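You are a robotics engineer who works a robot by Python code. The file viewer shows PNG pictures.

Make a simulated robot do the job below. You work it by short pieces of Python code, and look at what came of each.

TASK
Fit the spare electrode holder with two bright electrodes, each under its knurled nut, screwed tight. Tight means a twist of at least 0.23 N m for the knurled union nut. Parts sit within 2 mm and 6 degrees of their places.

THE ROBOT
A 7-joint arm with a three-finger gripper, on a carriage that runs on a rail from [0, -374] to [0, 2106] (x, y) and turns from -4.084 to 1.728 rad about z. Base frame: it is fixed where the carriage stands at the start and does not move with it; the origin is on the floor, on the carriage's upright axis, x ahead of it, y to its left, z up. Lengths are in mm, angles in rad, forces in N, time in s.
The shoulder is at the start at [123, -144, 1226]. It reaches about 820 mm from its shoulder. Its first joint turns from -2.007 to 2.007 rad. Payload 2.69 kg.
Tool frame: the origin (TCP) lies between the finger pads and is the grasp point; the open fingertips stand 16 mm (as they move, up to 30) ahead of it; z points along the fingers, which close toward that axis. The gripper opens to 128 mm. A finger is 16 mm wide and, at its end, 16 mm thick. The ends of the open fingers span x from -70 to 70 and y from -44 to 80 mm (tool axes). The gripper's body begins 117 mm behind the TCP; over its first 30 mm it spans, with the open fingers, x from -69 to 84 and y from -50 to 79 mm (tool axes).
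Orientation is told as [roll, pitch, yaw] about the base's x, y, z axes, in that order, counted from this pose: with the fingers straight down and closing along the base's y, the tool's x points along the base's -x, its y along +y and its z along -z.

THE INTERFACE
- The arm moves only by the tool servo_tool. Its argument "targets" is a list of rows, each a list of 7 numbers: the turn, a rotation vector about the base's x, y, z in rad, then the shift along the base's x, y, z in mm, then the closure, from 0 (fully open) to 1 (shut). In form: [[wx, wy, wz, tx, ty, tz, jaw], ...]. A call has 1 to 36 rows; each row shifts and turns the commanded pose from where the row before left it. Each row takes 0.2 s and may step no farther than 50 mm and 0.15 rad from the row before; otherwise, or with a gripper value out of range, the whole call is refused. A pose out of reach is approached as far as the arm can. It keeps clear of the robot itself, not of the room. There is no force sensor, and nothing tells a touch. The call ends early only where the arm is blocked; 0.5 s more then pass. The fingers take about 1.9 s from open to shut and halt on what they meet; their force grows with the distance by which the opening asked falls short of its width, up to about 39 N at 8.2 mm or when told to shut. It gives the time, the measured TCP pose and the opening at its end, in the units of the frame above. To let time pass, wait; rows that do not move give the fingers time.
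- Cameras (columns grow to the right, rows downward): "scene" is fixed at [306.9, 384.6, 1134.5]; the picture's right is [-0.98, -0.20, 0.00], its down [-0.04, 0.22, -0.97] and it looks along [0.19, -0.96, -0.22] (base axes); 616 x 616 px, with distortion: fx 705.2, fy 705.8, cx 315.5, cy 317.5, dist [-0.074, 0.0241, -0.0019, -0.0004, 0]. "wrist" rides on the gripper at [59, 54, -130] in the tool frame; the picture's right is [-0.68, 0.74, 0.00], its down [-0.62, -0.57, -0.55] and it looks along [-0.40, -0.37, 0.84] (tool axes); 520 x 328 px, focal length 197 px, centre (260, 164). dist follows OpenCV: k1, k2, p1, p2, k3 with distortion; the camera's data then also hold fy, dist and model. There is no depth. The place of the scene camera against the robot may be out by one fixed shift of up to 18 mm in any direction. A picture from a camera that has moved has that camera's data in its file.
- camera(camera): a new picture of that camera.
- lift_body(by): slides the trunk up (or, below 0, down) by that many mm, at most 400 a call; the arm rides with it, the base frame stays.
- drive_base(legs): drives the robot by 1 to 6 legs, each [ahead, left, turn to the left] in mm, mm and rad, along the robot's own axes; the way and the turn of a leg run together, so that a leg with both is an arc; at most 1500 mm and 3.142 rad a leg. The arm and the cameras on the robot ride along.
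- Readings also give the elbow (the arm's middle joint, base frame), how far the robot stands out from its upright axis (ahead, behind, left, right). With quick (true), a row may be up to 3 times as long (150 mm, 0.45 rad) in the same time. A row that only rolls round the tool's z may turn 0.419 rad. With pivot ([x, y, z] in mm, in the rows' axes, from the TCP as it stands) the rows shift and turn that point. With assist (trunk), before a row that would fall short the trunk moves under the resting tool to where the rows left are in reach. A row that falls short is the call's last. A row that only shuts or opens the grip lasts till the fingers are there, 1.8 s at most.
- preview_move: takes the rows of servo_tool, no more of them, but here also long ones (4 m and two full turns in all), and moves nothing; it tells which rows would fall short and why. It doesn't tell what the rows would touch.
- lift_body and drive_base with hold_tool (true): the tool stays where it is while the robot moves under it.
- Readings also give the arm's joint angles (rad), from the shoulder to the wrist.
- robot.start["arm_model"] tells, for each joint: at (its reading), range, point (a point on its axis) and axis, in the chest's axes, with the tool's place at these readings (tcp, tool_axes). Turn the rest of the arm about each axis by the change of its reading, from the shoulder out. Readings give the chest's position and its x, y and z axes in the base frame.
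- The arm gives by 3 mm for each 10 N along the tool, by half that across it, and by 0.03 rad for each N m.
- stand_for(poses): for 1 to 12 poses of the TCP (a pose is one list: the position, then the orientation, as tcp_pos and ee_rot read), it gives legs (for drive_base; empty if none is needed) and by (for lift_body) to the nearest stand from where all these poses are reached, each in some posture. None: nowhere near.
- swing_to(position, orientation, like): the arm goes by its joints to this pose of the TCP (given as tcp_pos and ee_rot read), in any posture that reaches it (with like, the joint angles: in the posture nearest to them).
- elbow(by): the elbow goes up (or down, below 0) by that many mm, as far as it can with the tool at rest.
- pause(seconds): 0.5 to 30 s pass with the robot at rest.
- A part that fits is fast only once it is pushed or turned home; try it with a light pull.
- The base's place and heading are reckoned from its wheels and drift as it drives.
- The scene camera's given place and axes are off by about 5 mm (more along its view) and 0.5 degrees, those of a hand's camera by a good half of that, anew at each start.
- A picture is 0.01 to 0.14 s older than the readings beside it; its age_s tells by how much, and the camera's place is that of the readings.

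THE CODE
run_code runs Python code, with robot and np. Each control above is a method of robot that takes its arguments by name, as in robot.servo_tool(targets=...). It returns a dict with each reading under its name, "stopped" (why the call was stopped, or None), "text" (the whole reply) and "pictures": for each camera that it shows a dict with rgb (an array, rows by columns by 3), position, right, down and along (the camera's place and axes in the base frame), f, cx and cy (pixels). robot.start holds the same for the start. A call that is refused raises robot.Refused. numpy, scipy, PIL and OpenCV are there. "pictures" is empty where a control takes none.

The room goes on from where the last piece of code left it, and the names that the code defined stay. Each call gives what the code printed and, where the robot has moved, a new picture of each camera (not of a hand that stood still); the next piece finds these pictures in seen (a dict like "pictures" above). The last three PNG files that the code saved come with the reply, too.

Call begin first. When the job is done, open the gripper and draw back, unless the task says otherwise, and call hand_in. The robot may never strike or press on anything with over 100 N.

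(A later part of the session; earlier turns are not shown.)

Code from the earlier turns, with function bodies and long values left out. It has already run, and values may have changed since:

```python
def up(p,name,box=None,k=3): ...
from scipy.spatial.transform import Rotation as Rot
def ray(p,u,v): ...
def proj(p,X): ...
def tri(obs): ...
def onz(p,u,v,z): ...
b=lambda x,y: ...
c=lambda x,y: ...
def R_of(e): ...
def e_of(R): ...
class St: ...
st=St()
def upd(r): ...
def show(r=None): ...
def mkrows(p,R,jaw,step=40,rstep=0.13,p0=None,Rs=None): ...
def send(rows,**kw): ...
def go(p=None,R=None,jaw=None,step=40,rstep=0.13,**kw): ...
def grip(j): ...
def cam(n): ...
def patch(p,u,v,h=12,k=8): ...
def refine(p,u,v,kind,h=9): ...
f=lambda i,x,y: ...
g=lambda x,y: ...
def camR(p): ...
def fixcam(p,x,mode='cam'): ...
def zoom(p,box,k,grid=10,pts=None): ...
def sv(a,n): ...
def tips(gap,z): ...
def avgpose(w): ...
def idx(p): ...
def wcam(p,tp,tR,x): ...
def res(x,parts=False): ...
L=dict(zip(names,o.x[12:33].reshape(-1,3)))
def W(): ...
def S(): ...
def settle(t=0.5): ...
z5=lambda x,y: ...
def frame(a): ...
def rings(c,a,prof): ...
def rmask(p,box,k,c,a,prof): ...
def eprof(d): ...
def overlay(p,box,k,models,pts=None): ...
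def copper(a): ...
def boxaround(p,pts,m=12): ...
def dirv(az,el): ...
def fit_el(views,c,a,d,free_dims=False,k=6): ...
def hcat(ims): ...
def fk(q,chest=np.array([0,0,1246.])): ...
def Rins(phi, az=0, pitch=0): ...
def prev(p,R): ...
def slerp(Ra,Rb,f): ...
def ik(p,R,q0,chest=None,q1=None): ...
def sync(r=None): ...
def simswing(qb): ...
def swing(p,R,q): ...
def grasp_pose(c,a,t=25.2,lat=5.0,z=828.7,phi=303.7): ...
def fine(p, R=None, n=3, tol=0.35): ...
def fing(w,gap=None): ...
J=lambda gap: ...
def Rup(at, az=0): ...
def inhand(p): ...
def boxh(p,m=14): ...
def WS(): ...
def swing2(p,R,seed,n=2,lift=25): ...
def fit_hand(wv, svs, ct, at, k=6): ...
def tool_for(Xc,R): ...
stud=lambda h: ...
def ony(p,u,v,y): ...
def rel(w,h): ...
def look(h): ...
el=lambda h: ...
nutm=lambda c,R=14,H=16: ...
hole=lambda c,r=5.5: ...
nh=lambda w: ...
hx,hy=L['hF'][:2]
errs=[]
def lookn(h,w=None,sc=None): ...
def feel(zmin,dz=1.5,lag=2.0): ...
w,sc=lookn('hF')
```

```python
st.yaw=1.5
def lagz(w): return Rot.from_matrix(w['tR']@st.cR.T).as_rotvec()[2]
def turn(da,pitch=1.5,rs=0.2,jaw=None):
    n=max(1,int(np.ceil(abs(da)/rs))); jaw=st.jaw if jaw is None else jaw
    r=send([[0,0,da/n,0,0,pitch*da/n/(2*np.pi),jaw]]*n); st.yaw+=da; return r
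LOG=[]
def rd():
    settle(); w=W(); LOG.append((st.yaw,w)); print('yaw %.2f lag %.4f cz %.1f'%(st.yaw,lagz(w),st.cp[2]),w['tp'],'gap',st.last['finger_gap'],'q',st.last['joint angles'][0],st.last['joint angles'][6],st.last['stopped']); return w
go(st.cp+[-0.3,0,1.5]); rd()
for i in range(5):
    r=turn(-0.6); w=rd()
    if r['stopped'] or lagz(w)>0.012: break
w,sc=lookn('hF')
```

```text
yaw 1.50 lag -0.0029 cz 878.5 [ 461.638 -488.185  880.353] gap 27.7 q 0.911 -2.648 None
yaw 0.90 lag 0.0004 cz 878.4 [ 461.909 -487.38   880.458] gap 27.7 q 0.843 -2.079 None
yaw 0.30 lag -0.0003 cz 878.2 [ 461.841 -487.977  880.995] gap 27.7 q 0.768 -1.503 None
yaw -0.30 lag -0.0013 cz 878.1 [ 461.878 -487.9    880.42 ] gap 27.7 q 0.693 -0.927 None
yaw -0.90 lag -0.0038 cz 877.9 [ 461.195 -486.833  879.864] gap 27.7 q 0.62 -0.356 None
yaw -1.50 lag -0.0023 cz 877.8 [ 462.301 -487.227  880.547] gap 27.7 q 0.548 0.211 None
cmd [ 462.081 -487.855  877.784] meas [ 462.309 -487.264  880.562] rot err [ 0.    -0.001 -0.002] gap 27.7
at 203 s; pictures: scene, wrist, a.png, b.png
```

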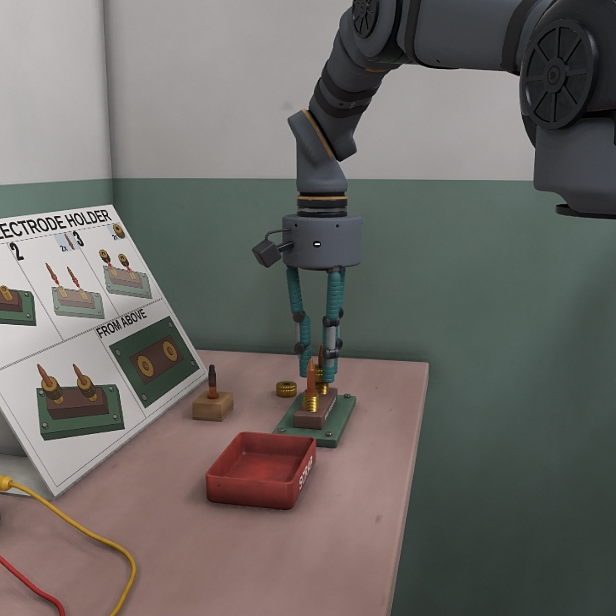

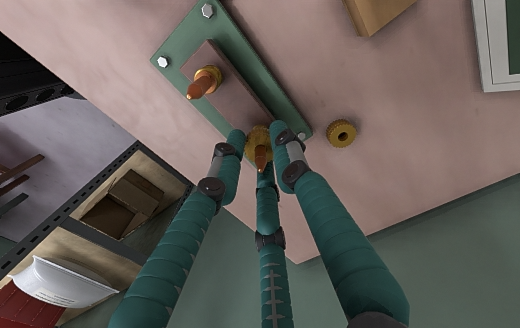

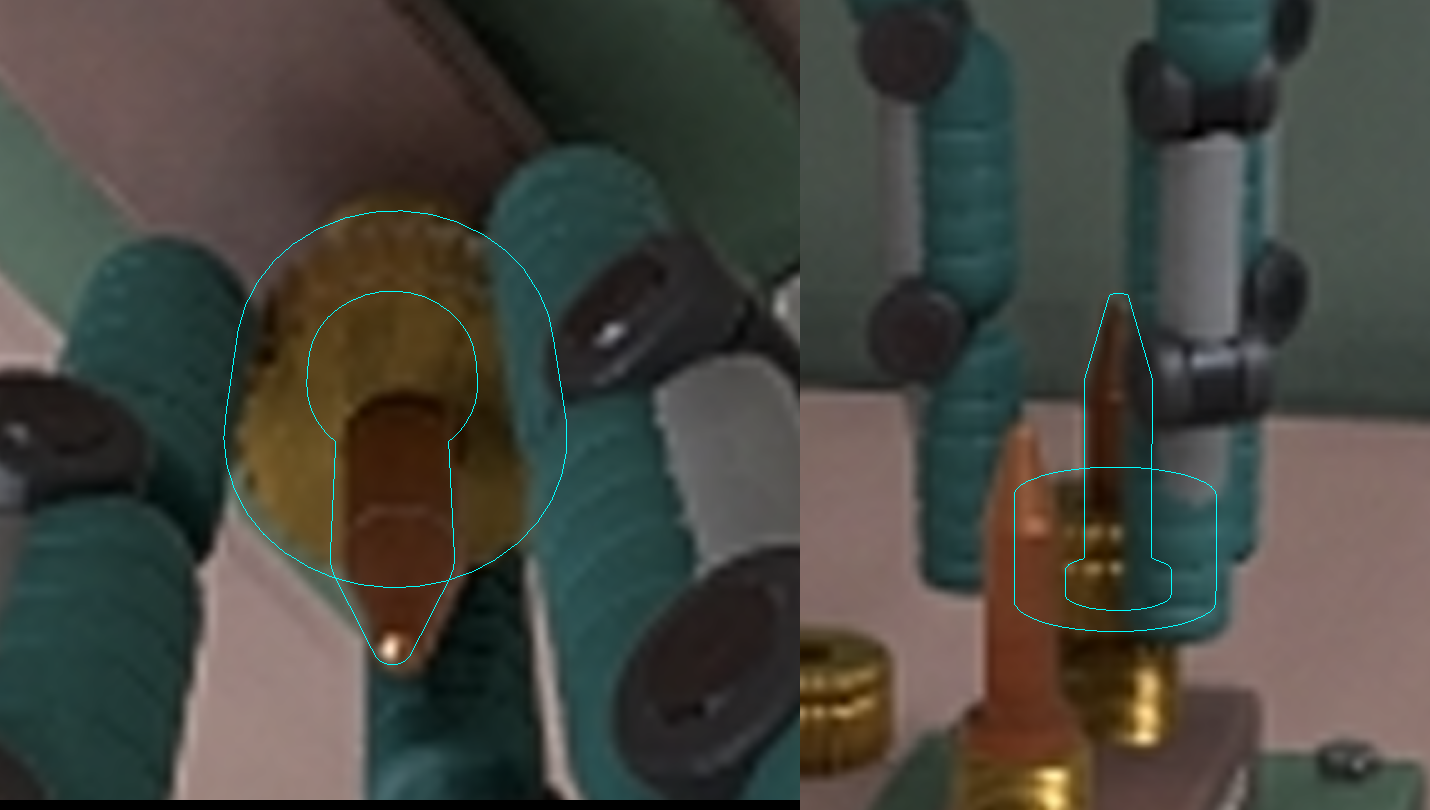

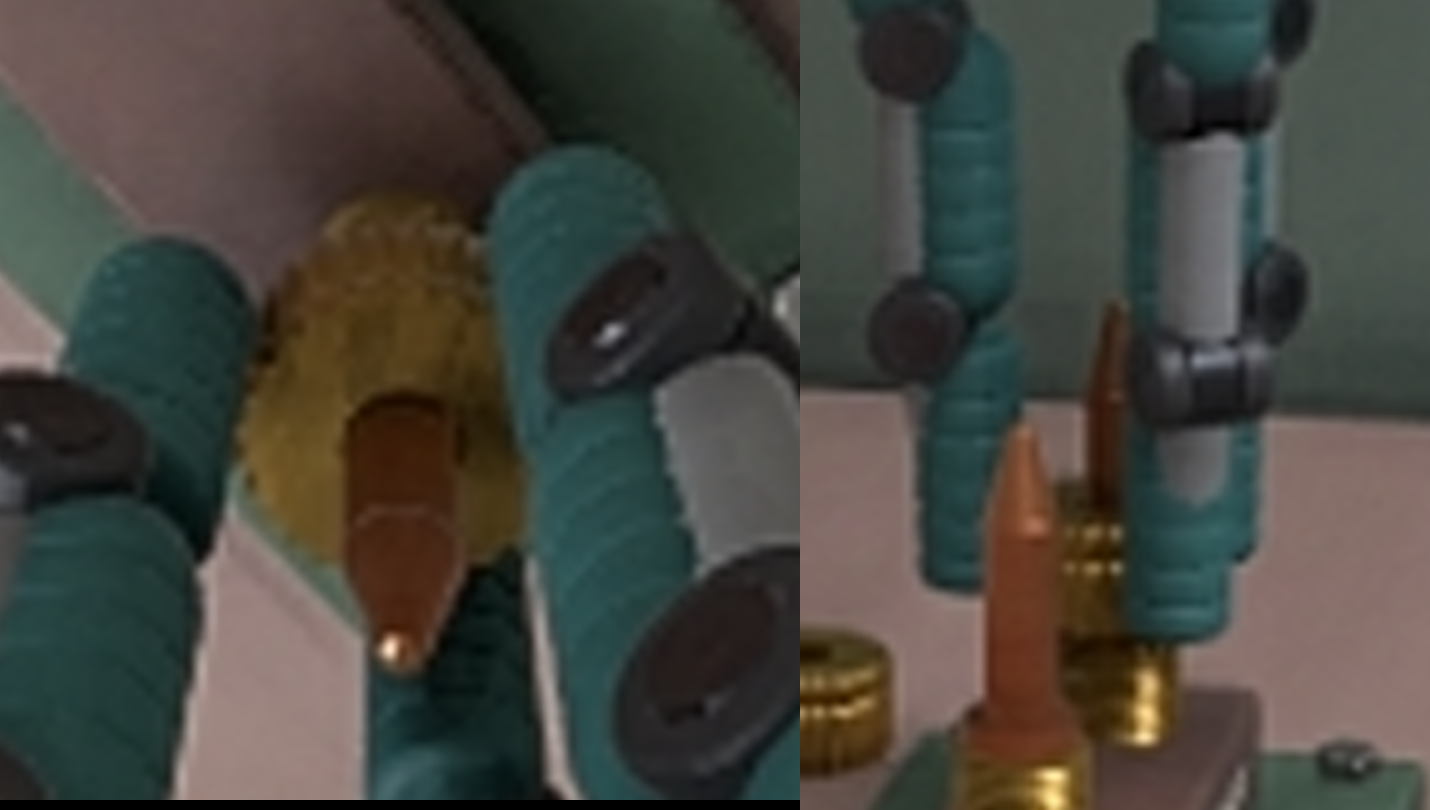

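```python
for i in range(5):
    r=turn(-0.55); w=rd()
    if r['stopped'] or lagz(w)>0.012 or st.last['joint angles'][6]>2.6: break
print(r['text'])
w,sc=lookn('hF')
```

```text
yaw -2.05 lag -0.0009 cz 877.7 [ 462.882 -486.534  880.589] gap 27.7 q 0.485 0.731 None
yaw -2.60 lag -0.0043 cz 877.5 [ 463.029 -487.428  879.816] gap 27.7 q 0.428 1.257 None
yaw -3.15 lag -0.0063 cz 877.4 [ 463.056 -487.638  880.129] gap 27.7 q 0.37 1.78 None
yaw -3.70 lag -0.0061 cz 877.3 [ 462.422 -488.099  879.46 ] gap 27.7 q 0.323 2.304 None
yaw -4.25 lag -0.0058 cz 877.1 [ 462.14  -488.603  879.616] gap 27.7 q 0.279 2.827 None
clock: 209.3
tcp_pos: [461.8, -487.6, 879.9]
ee_rot: [0.002, 0.001, 2.027]
finger_gap: 27.7
joint angles: [0.281, 0.777, 1.276, 0.745, -0.37, 1.321, 2.827]
elbow: [351.2, -290.0, 1229.8]
joints allow a turn about the tool's z of: [0.175, -6.109]
trunk travel left (down, up): [-796.0, 194.0]
robot x, y, heading: [0.0, -0.5, 0.004]
stands out: [529.0, 218.0, 2317.0, 591.0]
chest position: [1.5, -1.0, 1179.5]
chest axes: [[1.0, 0.0, -0.0004], [0.0, 1.0, 0.0], [0.0004, 0.0, 1.0]]
cmd [ 462.081 -487.855  877.127] meas [ 462.252 -488.607  879.633] rot err [-0.002 -0.    -0.007] gap 27.7
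at 210 s; pictures: scene, wrist, a.png, b.png
```

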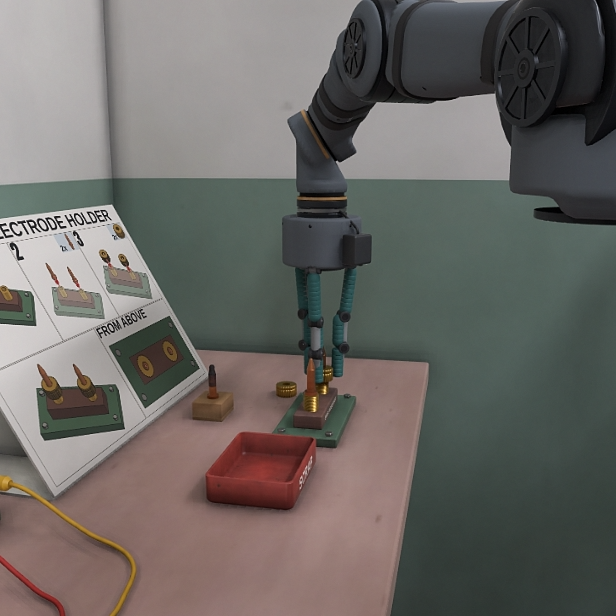

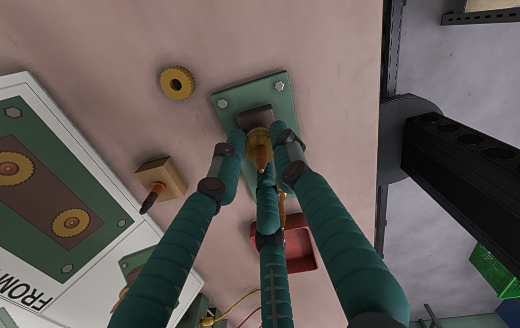

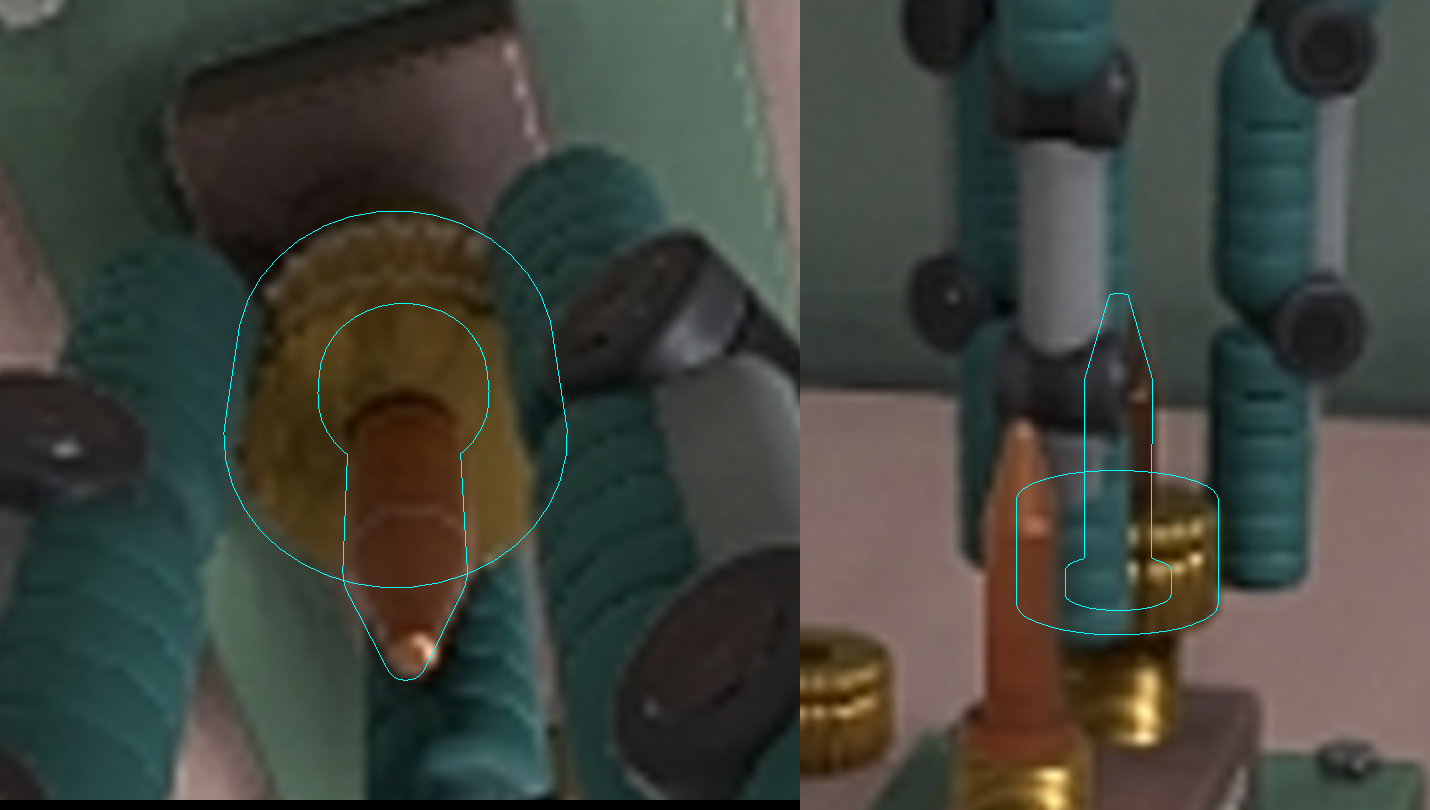

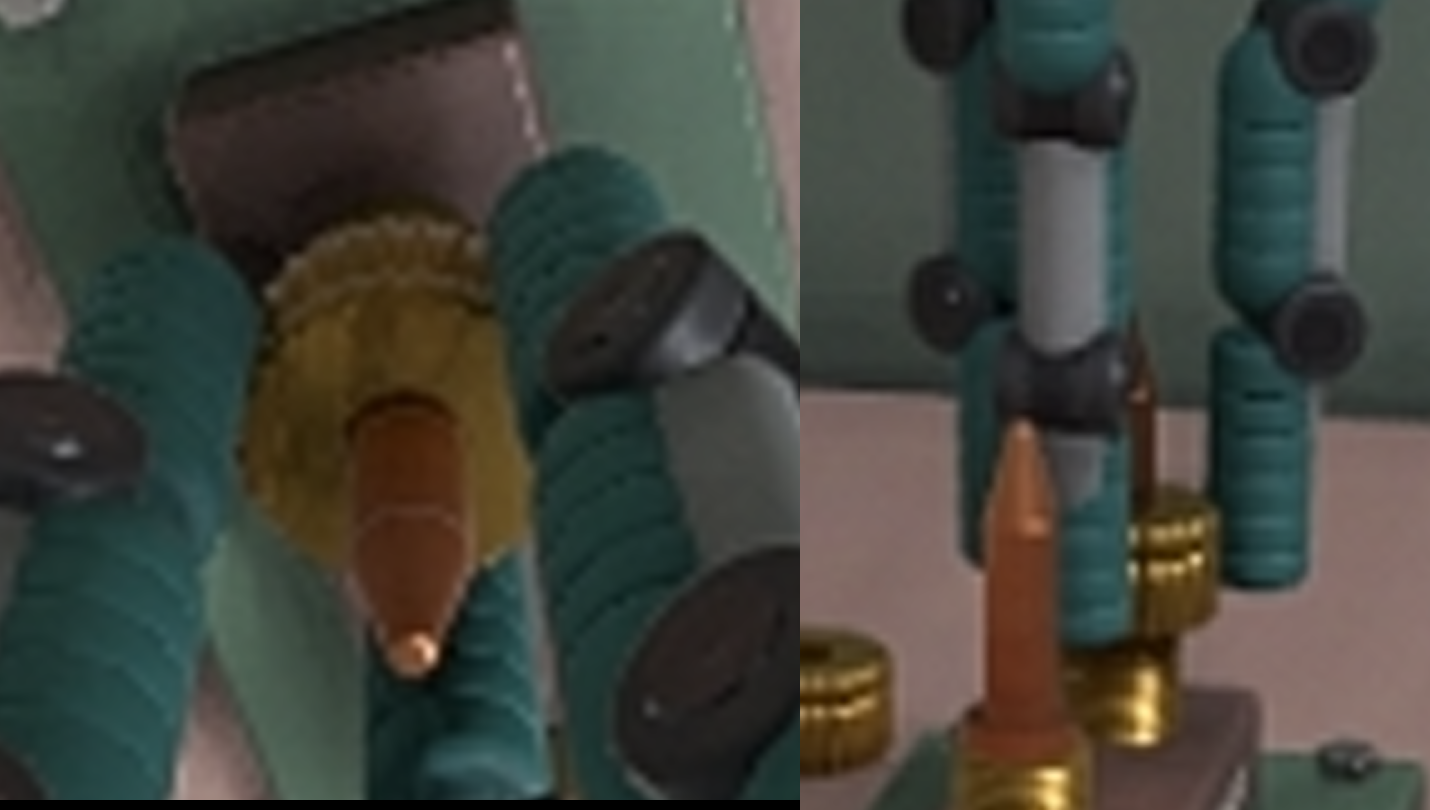

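```python
go(st.cp+[0,0,5],step=2); w=rd(); held=w['tp'][2]<st.cp[2]-1.3; print('held',held)
if held:
    go([461.9,-487.6,879.6]); grip(J(40)); 
    r=turn(1.55-st.yaw,pitch=0,rs=0.3); w=rd(); sc=S()
    sv(zoom(sc,(285,330,355,420),9),'a.png')
```

```text
yaw -4.25 lag -0.0070 cz 882.1 [ 462.27  -488.583  879.659] gap 27.7 q 0.278 2.827 None
held True
yaw 1.55 lag 0.0016 cz 879.6 [ 461.217 -488.704  880.991] gap 39.8 q 0.942 -2.697 None
at 218 s; pictures: scene, wrist, a.png
```

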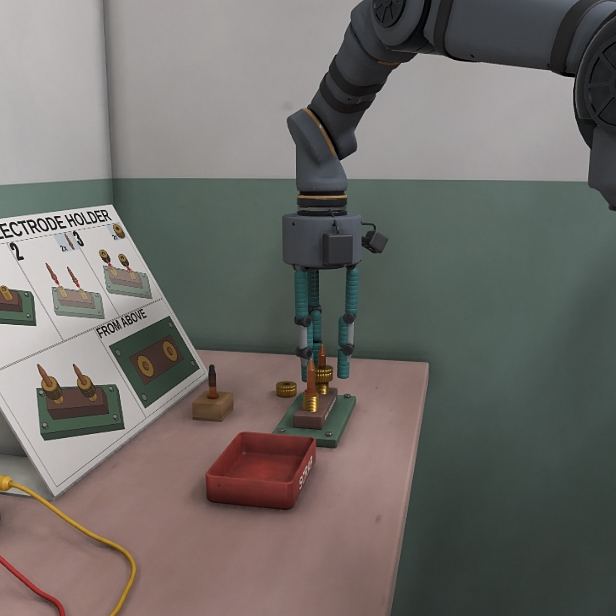

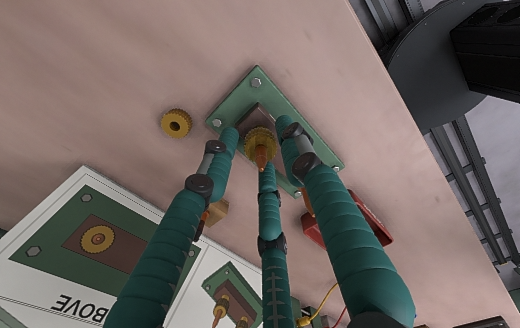

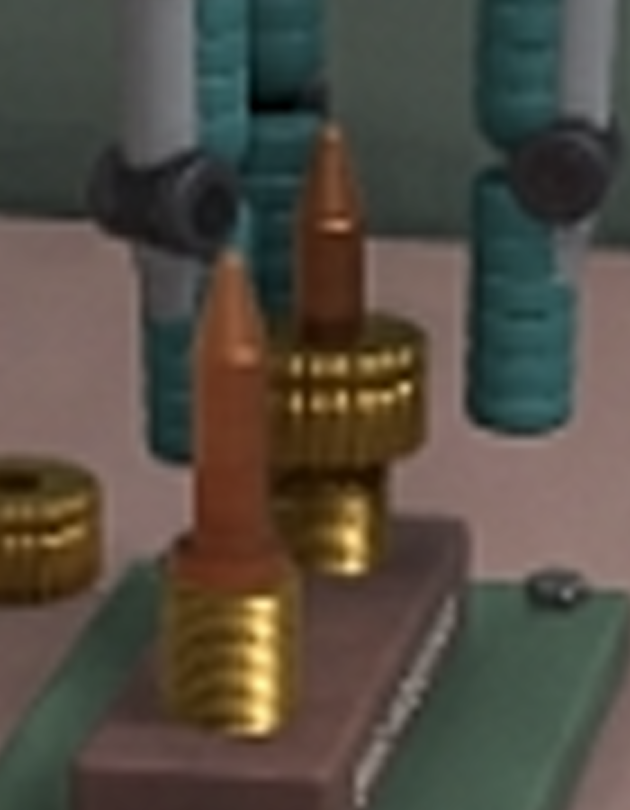

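```python
def stroke(h,z,gap=24,step=0.58,thr=0.007,end=-4.25):
    go([L[h][0]+off[0],L[h][1]+off[1],z]); grip(J(31)); grip(J(gap)); w=rd(); hit=False
    while st.yaw>end+0.05:
        r=turn(-min(step,st.yaw-end)); w=rd()
        if r['stopped'] or lagz(w)>thr: hit=True; break
        if st.last['joint angles'][6]>2.75: break
    return hit
def back(to=1.55):
    grip(J(40)); turn(to-st.yaw,pitch=0,rs=0.3); settle(); return S()
off=np.array([0.1,0.0])
ims=[zoom(sc,(300,340,350,405),8)]
for k in range(2):
    hit=stroke('hF',877.5 if k==0 else st.cp[2])
    if hit: break
    sc=back(); ims.append(zoom(sc,(300,340,350,405),8))
print(hit); sv(hcat(ims),'a.png')
```

```text
yaw 1.55 lag 0.0037 cz 877.5 [ 461.793 -487.716  878.213] gap 27.7 q 0.941 -2.693 None
yaw 0.97 lag 0.0042 cz 877.4 [ 462.004 -487.271  878.005] gap 27.7 q 0.876 -2.14 None
yaw 0.39 lag -0.0014 cz 877.2 [ 462.253 -487.612  877.868] gap 27.7 q 0.806 -1.58 None
yaw -0.19 lag 0.0013 cz 877.1 [ 462.548 -488.157  877.88 ] gap 27.7 q 0.735 -1.03 None
yaw -0.77 lag 0.0029 cz 876.9 [ 462.594 -488.825  878.219] gap 27.7 q 0.661 -0.48 None
yaw -1.35 lag -0.0006 cz 876.8 [ 462.029 -487.955  877.142] gap 27.7 q 0.588 0.075 None
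yaw -1.93 lag 0.0005 cz 876.7 [ 462.043 -487.559  877.43 ] gap 27.7 q 0.524 0.621 None
yaw -2.51 lag 0.0019 cz 876.5 [ 461.753 -488.065  876.611] gap 27.7 q 0.454 1.175 None
yaw -3.09 lag -0.0007 cz 876.4 [ 462.311 -488.286  877.351] gap 27.7 q 0.396 1.728 None
yaw -3.67 lag -0.0020 cz 876.3 [ 461.985 -488.132  877.03 ] gap 27.7 q 0.339 2.285 None
yaw -4.25 lag 0.0010 cz 876.1 [ 462.533 -487.082  877.334] gap 27.7 q 0.286 2.836 None
yaw 1.55 lag 0.0034 cz 876.1 [ 461.379 -488.473  879.537] gap 27.7 q 0.949 -2.697 None
yaw 0.97 lag 0.0017 cz 876.0 [ 461.338 -487.687  878.524] gap 27.7 q 0.883 -2.135 None
yaw 0.39 lag 0.0021 cz 875.8 [ 462.051 -487.245  879.414] gap 27.7 q 0.813 -1.576 None
yaw -0.19 lag -0.0026 cz 875.7 [ 461.224 -486.966  879.157] gap 27.7 q 0.74 -1.018 None
yaw -0.77 lag 0.0003 cz 875.6 [ 461.559 -486.836  878.261] gap 27.7 q 0.668 -0.473 None
yaw -1.35 lag -0.0054 cz 875.4 [ 462.077 -486.585  878.851] gap 27.7 q 0.595 0.08 None
yaw -1.93 lag -0.0052 cz 875.3 [ 463.521 -486.678  878.278] gap 27.7 q 0.525 0.634 None
yaw -2.51 lag -0.0004 cz 875.1 [ 463.561 -487.622  877.825] gap 27.7 q 0.461 1.18 None
yaw -3.09 lag -0.0059 cz 875.0 [ 463.895 -487.304  878.188] gap 27.7 q 0.394 1.737 None
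yaw -3.67 lag -0.0011 cz 874.9 [ 462.415 -487.352  878.216] gap 27.7 q 0.34 2.283 None
yaw -4.25 lag -0.0047 cz 874.7 [ 461.858 -487.326  877.982] gap 27.7 q 0.29 2.84 None
False
at 264 s; pictures: scene, wrist, a.png
```

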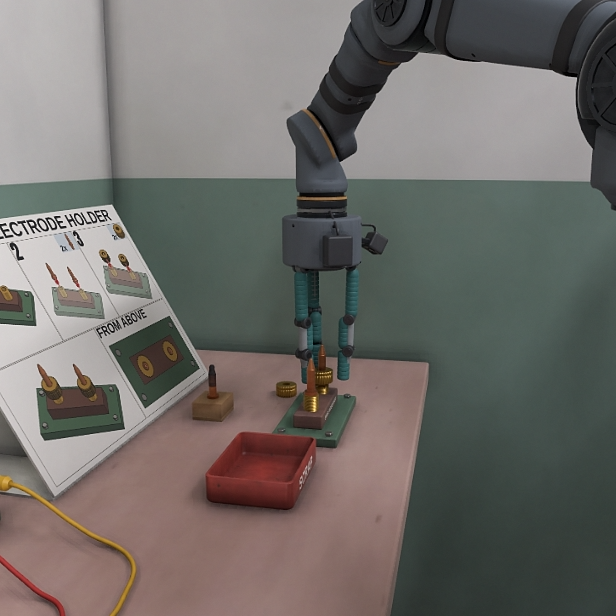

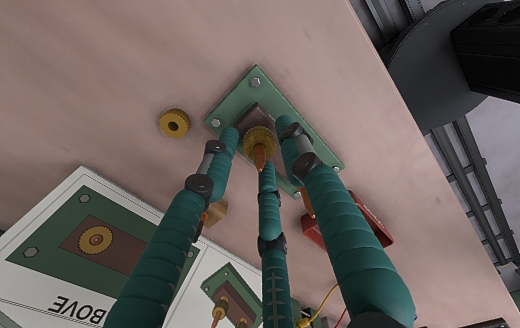

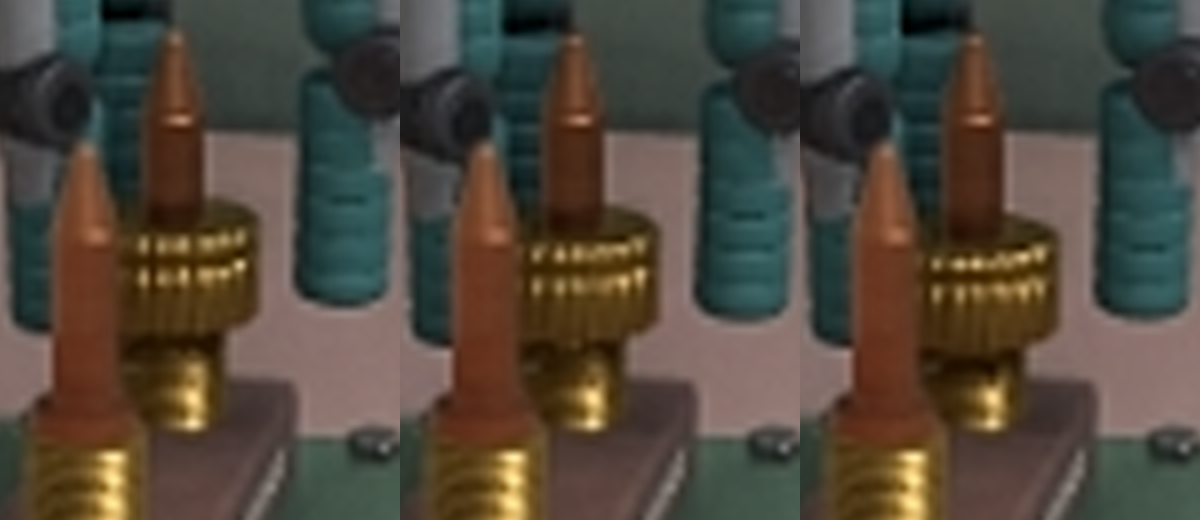

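```python
def rezero():
    # with the fingers free: take the mean offset of three readings as the new commanded position
    es=[]
    for d in (1.5,-1.5,0):
        if d: go(st.cp+[0,0,d])
        else: send([[0,0,0.02,0,0,0,st.jaw],[0,0,-0.02,0,0,0,st.jaw]])
        settle(); es.append(W()['tp']-st.cp)
    e=np.mean(es,0); st.cp=st.cp+e; print('rezero',e)
ims=[zoom(sc,(300,340,350,405),8)]
z=875
for k in range(3):
    rezero()
    hit=stroke('hF',z); z-=1.4
    if hit: break
    sc=back(); ims.append(zoom(sc,(300,340,350,405),8))
print(hit); sv(hcat(ims),'a.png')
```

```text
rezero [-0.429 -1.444  4.818]
yaw 1.55 lag 0.0012 cz 875.0 [ 462.149 -487.398  874.244] gap 27.6 q 0.953 -2.672 None
yaw 0.97 lag 0.0013 cz 874.9 [ 462.707 -486.987  874.115] gap 27.6 q 0.888 -2.119 None
yaw 0.39 lag -0.0001 cz 874.7 [ 462.096 -487.736  874.096] gap 27.6 q 0.82 -1.562 None
yaw -0.19 lag 0.0011 cz 874.6 [ 462.578 -488.282  874.385] gap 27.6 q 0.749 -1.009 None
yaw -0.77 lag -0.0029 cz 874.4 [ 461.475 -487.429  873.973] gap 27.6 q 0.672 -0.45 None
yaw -1.35 lag -0.0021 cz 874.3 [ 461.72  -486.818  873.687] gap 27.6 q 0.599 0.096 None
yaw -1.93 lag -0.0017 cz 874.2 [ 460.959 -488.252  873.575] gap 27.6 q 0.531 0.646 None
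yaw -2.51 lag -0.0029 cz 874.0 [ 461.696 -487.485  873.389] gap 27.6 q 0.466 1.196 None
yaw -3.09 lag -0.0012 cz 873.9 [ 461.581 -486.852  873.025] gap 27.6 q 0.407 1.744 None
yaw -3.67 lag -0.0010 cz 873.8 [ 462.491 -486.844  873.254] gap 27.6 q 0.354 2.292 None
yaw -4.25 lag 0.0005 cz 873.6 [ 462.903 -487.31   873.139] gap 27.6 q 0.298 2.841 None
rezero [0.833 1.289 1.007]
yaw 1.55 lag 0.0014 cz 873.6 [ 461.316 -487.783  873.131] gap 26.5 q 0.955 -2.676 None
yaw 0.97 lag 0.0040 cz 873.5 [ 461.851 -487.073  872.945] gap 26.5 q 0.89 -2.121 None
yaw 0.39 lag 0.0017 cz 873.3 [ 462.111 -487.374  872.503] gap 26.5 q 0.82 -1.564 None
yaw -0.19 lag 0.0003 cz 873.2 [ 462.298 -486.366  872.843] gap 26.5 q 0.75 -1.014 None
yaw -0.77 lag 0.0017 cz 873.0 [ 462.774 -486.448  872.709] gap 27.6 q 0.681 -0.469 None
yaw -1.35 lag 0.0018 cz 872.9 [ 462.611 -486.947  873.132] gap 27.6 q 0.607 0.077 None
yaw -1.93 lag 0.0027 cz 872.8 [ 461.998 -487.569  872.994] gap 27.6 q 0.532 0.635 None
yaw -2.51 lag 0.0064 cz 872.6 [ 460.81  -486.996  873.12 ] gap 27.6 q 0.468 1.183 None
yaw -3.09 lag 0.0044 cz 872.5 [ 462.609 -489.104  873.991] gap 27.6 q 0.405 1.735 None
yaw -3.67 lag 0.0017 cz 872.4 [ 463.091 -487.106  873.803] gap 27.4 q 0.347 2.286 None
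yaw -4.25 lag -0.0035 cz 872.2 [ 462.894 -487.729  874.37 ] gap 27.4 q 0.309 2.843 None
rezero [-0.261 -0.406  1.231]
yaw 1.55 lag 0.0030 cz 872.2 [ 461.722 -488.199  872.839] gap 27.3 q 0.962 -2.684 None
yaw 0.97 lag 0.0021 cz 872.1 [ 461.489 -488.134  873.012] gap 27.9 q 0.897 -2.121 None
yaw 0.39 lag 0.0031 cz 871.9 [ 461.926 -488.401  871.922] gap 27.9 q 0.826 -1.562 None
yaw -0.19 lag 0.0020 cz 871.8 [ 461.971 -487.912  871.766] gap 27.9 q 0.757 -1.016 None
yaw -0.77 lag 0.0037 cz 871.6 [ 461.332 -486.185  872.18 ] gap 28.5 q 0.684 -0.463 None
yaw -1.35 lag 0.0027 cz 871.5 [ 461.613 -487.024  872.182] gap 27.6 q 0.614 0.082 None
yaw -1.93 lag 0.0054 cz 871.4 [ 460.853 -487.322  871.912] gap 27.7 q 0.538 0.637 None
yaw -2.51 lag 0.0055 cz 871.2 [ 461.737 -488.363  872.393] gap 27.7 q 0.478 1.183 None
yaw -3.09 lag 0.0041 cz 871.1 [ 462.691 -488.396  872.834] gap 27.7 q 0.417 1.73 None
yaw -3.67 lag -0.0009 cz 871.0 [ 462.899 -488.031  873.472] gap 27.7 q 0.353 2.286 None
yaw -4.25 lag -0.0038 cz 870.8 [ 462.201 -487.303  873.7  ] gap 27.7 q 0.291 2.843 None
False
at 346 s; pictures: scene, wrist, a.png
```

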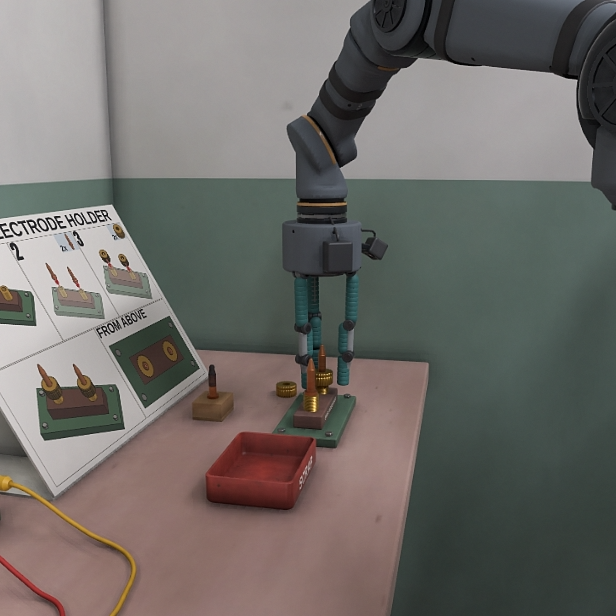

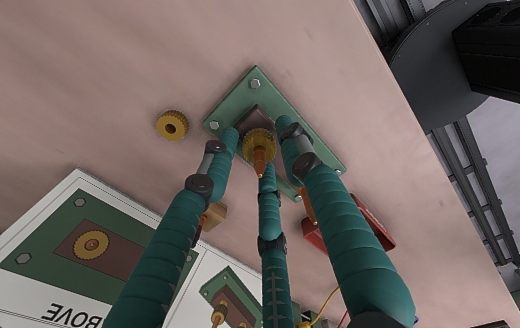

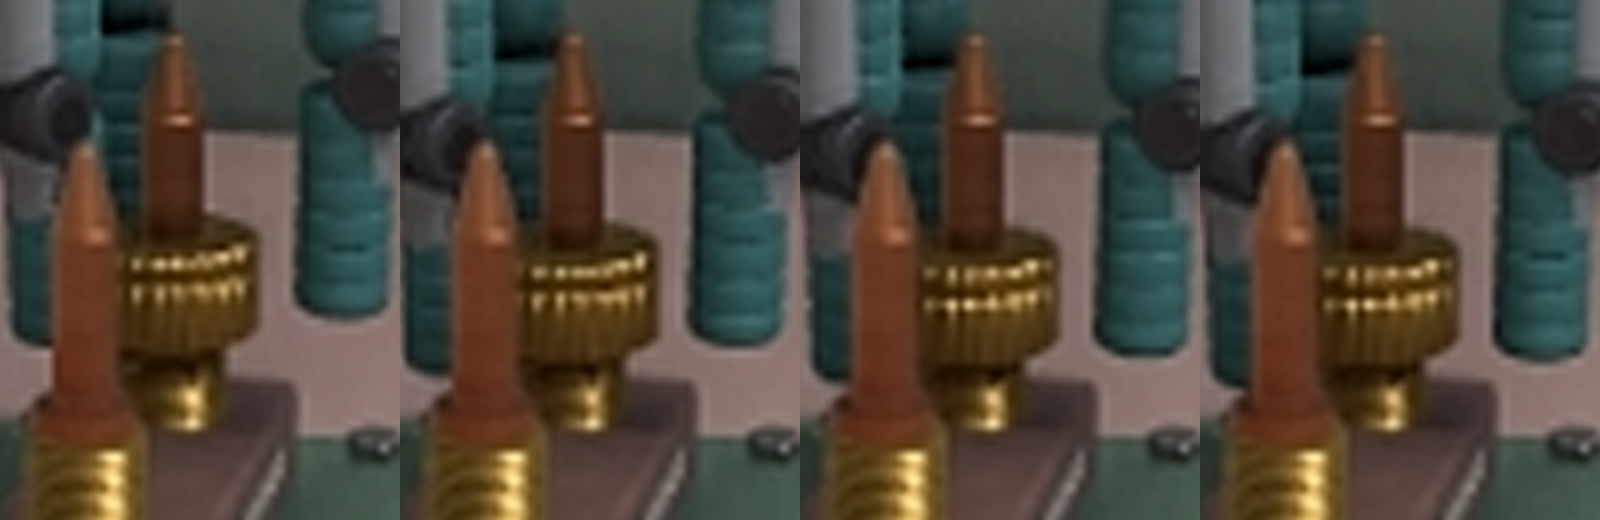

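```python
def run(n,da):
    out=[]
    for i in range(n):
        r=turn(-da,pitch=0); settle(); w=W(); out.append((st.yaw,lagz(w),st.last['finger_gap'],w['tp'][2],w))
        if r['stopped'] or out[-1][1]>0.024: print('halt',r['stopped']); break
    return out
rezero(); go([L['hF'][0],L['hF'][1],873.0])
base=run(10,0.05); print('free',np.array([o[1] for o in base])*1000)
turn(1.55-st.yaw,pitch=0); settle(); print(st.cp,W()['tp'])
grip(J(31)); grip(J(24)); grip(1.0); w0=rd()
t1=run(10,0.05); print('full',np.array([o[1] for o in t1])*1000,[o[2] for o in t1],np.array([o[3] for o in t1]))
sv(np.vstack([hcat([zoom(o,(238,120,284,180),8) for o in ws]) for ws in ([w0]+[o[4] for o in t1[:3]],[o[4] for o in t1[-4:]])]),'a.png')
```

```text
rezero [-0.517  0.61   0.982]
free [-0.887  6.918  2.277  1.322  2.142 -1.15   6.229  3.389  0.046  4.919]
[ 461.881 -487.355  873.   ] [ 461.911 -488.143  873.877]
yaw 1.55 lag 0.0027 cz 873.0 [ 461.713 -487.901  873.749] gap 26.4 q 0.956 -2.688 None
halt None
full [23.97  23.606 24.347] [27.2, 27.2, 27.2] [873.39  873.996 873.833]
Traceback (most recent call last):
  File "code53", line 13, in <module>
    sv(np.vstack([hcat([zoom(o,(238,120,284,180),8) for o in ws]) for ws in ([w0]+[o[4] for o in t1[:3]],[o[4] for o in t1[-4:]])]),'a.png')
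       ~~~~~~~~~^^^^^^^^^^^^^^^^^^^^^^^^^^^^^^^^^^^^^^^^^^^^^^^^^^^^^^^^^^^^^^^^^^^^^^^^^^^^^^^^^^^^^^^^^^^^^^^^^^^^^^^^^^^^^^^^^^^
ValueError: all the input array dimensions except for the concatenation axis must match exactly, but along dimension 1, the array at index 0 has size 1472 and the array at index 1 has size 1104
at 366 s; pictures: scene, wrist
```

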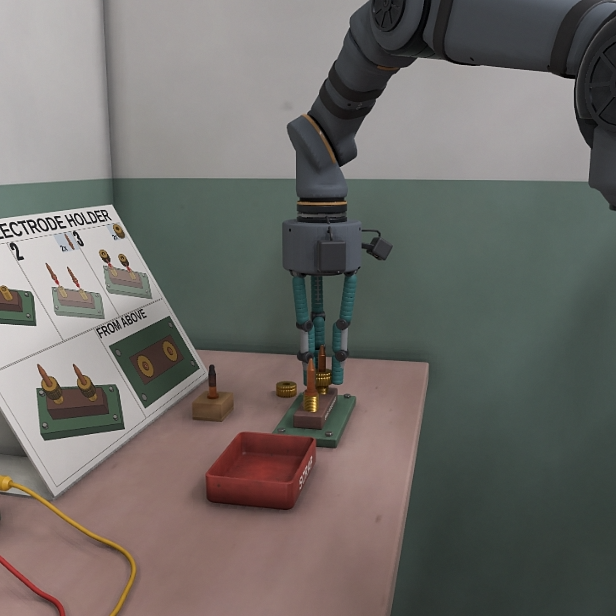

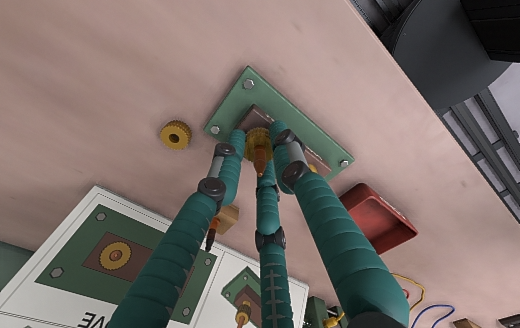

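```python
sv(hcat([zoom(o,(238,120,284,180),9) for o in [w0]+[o[4] for o in t1]]),'a.png')
turn(0.02,pitch=0); w=rd(); grip(J(42)); w,sc=WS(); show()
go(st.cp+[0,0,70],step=15); w,sc2=WS()
sv(hcat([ims[-1],zoom(sc,(300,340,350,405),8),overlay(sc2,(300,340,350,405),8,[nutm([L['hF'][0],L['hF'][1],859],14.5),el('hF')]),zoom(sc2,(300,340,350,405),8)]),'b.png')
```

```text
yaw 1.42 lag 0.0067 cz 873.0 [ 462.113 -488.005  873.806] gap 27.2 q 0.941 -2.564 None
t 368.3 p [461.8, -488.5, 874.3] e [0.002, -0.002, 1.427] gap 41.6 q [0.941, -0.08, 1.117, 1.138, -0.279, 1.04, -2.566] elb [331.3, -333.0, 1271.8] stop None
at 370 s; pictures: scene, wrist, a.png, b.png
```

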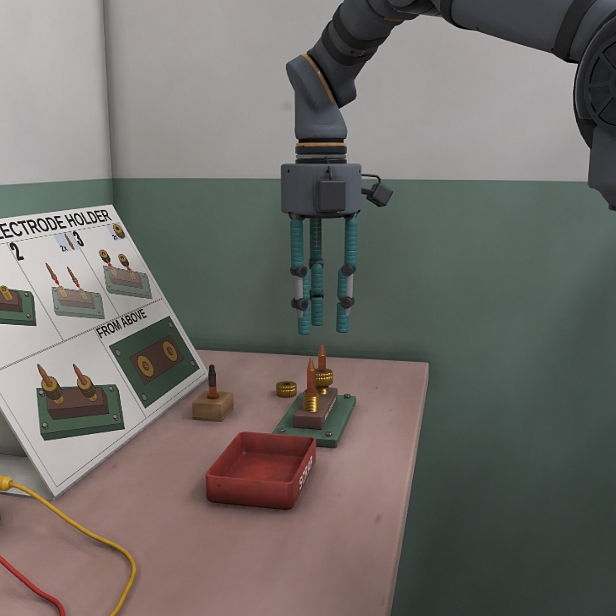

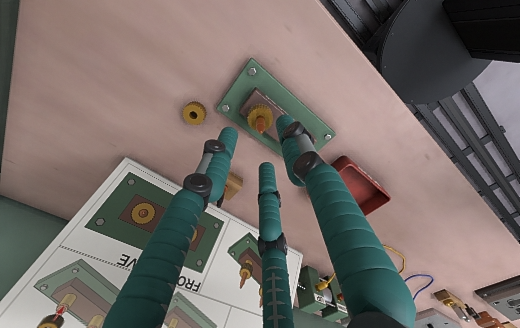

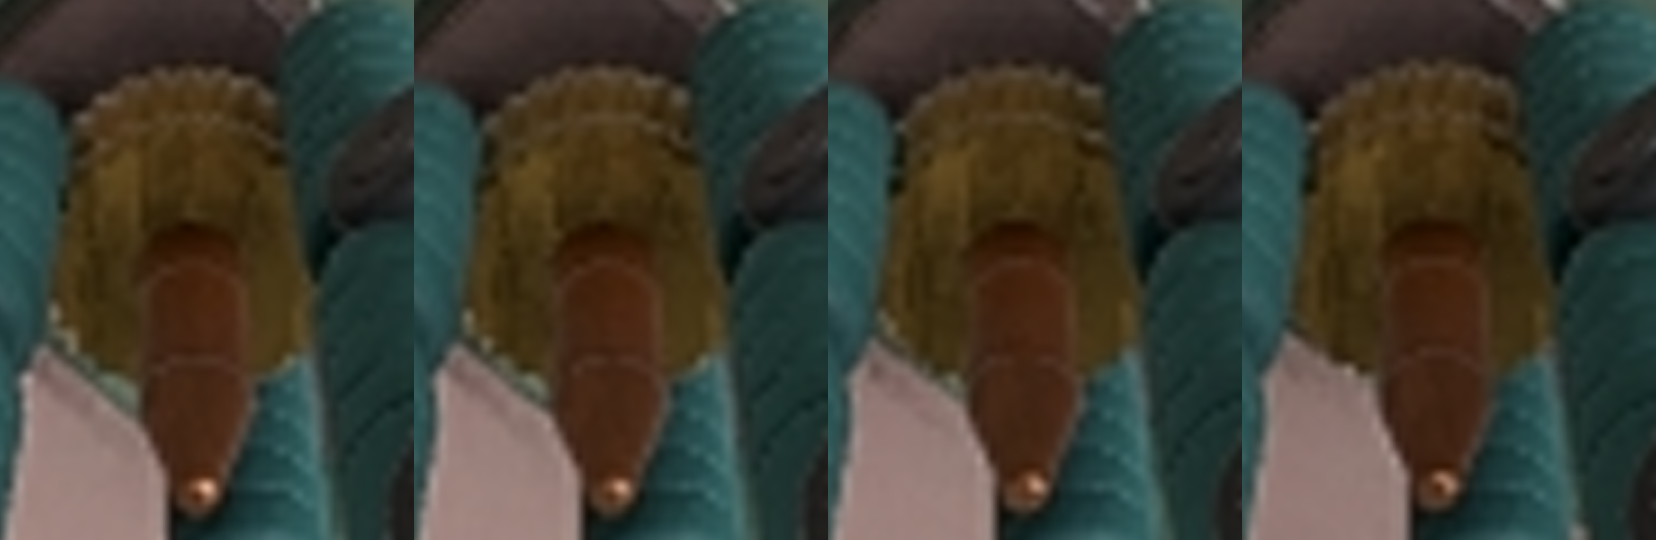

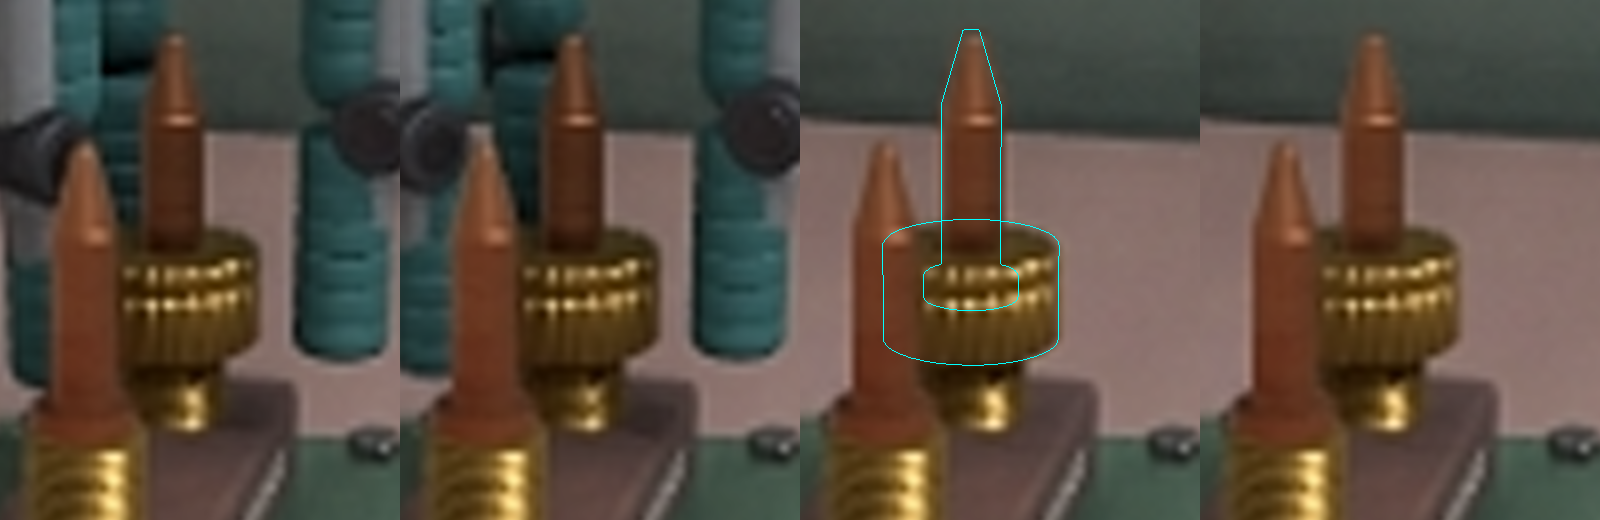

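```python
go([462,-480,990]); go([470,-330,1000],R_of([0,0,0.3])); show()
r=robot.drive_base(legs=[[0,-150,0]]); sync(r); print(r['text'])
print(prev([526,-552,950],R_of([0,0,-0.14])),prev([526,-552,831],R_of([0,0,-0.14])))
```

```text
t 373.2 p [470.9, -331.2, 1000.7] e [0.001, -0.003, 0.302] gap 41.6 q [0.651, 0.042, 0.522, 1.784, -0.253, 0.976, -1.258] elb [318.0, -205.1, 1411.4] stop None
clock: 375.1
tcp_pos: [472.5, -475.9, 1001.5]
ee_rot: [0.003, -0.005, 0.311]
finger_gap: 41.6
joint angles: [0.653, 0.04, 0.522, 1.784, -0.253, 0.977, -1.262]
elbow: [320.0, -351.9, 1408.3]
trunk travel left (down, up): [-796.0, 194.0]
robot x, y, heading: [-0.1, -147.1, 0.005]
stands out: [533.0, 219.0, 2465.0, 436.0]
chest position: [0.8, -147.7, 1179.7]
chest axes: [[1.0, 0.0039, 0.0], [-0.0039, 1.0, -0.0004], [0.0, 0.0004, 1.0]]
every row is in reach every row is in reach
at 375 s; pictures: scene, wrist
```

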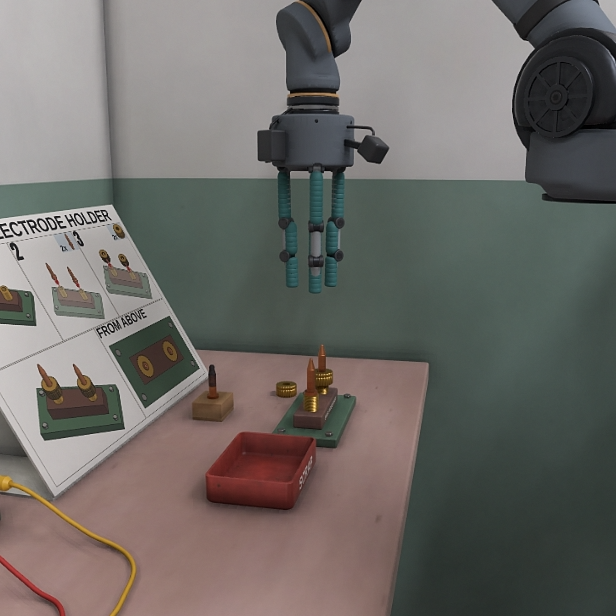

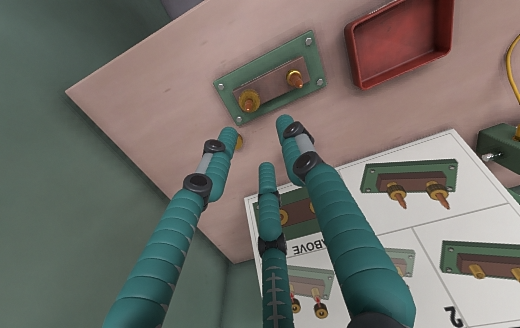

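```python
go([526,-552,960],R_of([0,0,-0.14]),jaw=J(60)); settle()
NV=[]
for yaw in [-2.2,-0.14]:
    go([526,-552,895],R_of([0,0,yaw]),step=20); w,sc=WS(); show(); NV.append(w); print(w['tp']-st.cp,Rot.from_matrix(w['tR']@st.cR.T).as_rotvec())
st.yaw=-0.14
def tiles(p,ns,h=12,k=10):
    out=[]
    for n in ns:
        u,v=proj(p,L[n])[0]; out.append(zoom(p,(u-h,v-h,u+h+1e-6,v+h+1e-6),k,pts=[(u,v)]))
    return hcat(out)
sv(np.vstack([tiles(p,['b1','b2','b3','b4','nF']) for p in NV]),'a.png')
sv(overlay(sc,(240,290,340,410),8,fing(w)),'b.png')
```

```text
t 380.9 p [525.2, -553.8, 894.0] e [0.001, 0.001, -2.204] gap 59.6 q [0.368, 0.466, 1.054, 1.183, -0.281, 1.056, 1.086] elb [389.1, -398.3, 1288.0] stop None
[-0.642 -1.25  -0.703] [ 0.001 -0.002 -0.004]
t 385.1 p [525.3, -554.3, 894.6] e [-0.003, 0.0, -0.144] gap 59.6 q [0.627, 0.124, 1.014, 1.276, -0.267, 0.995, -0.867] elb [379.3, -420.9, 1303.9] stop None
[-0.725 -1.702 -1.199] [-0.002  0.    -0.004]
at 385 s; pictures: scene, wrist, a.png, b.png
```

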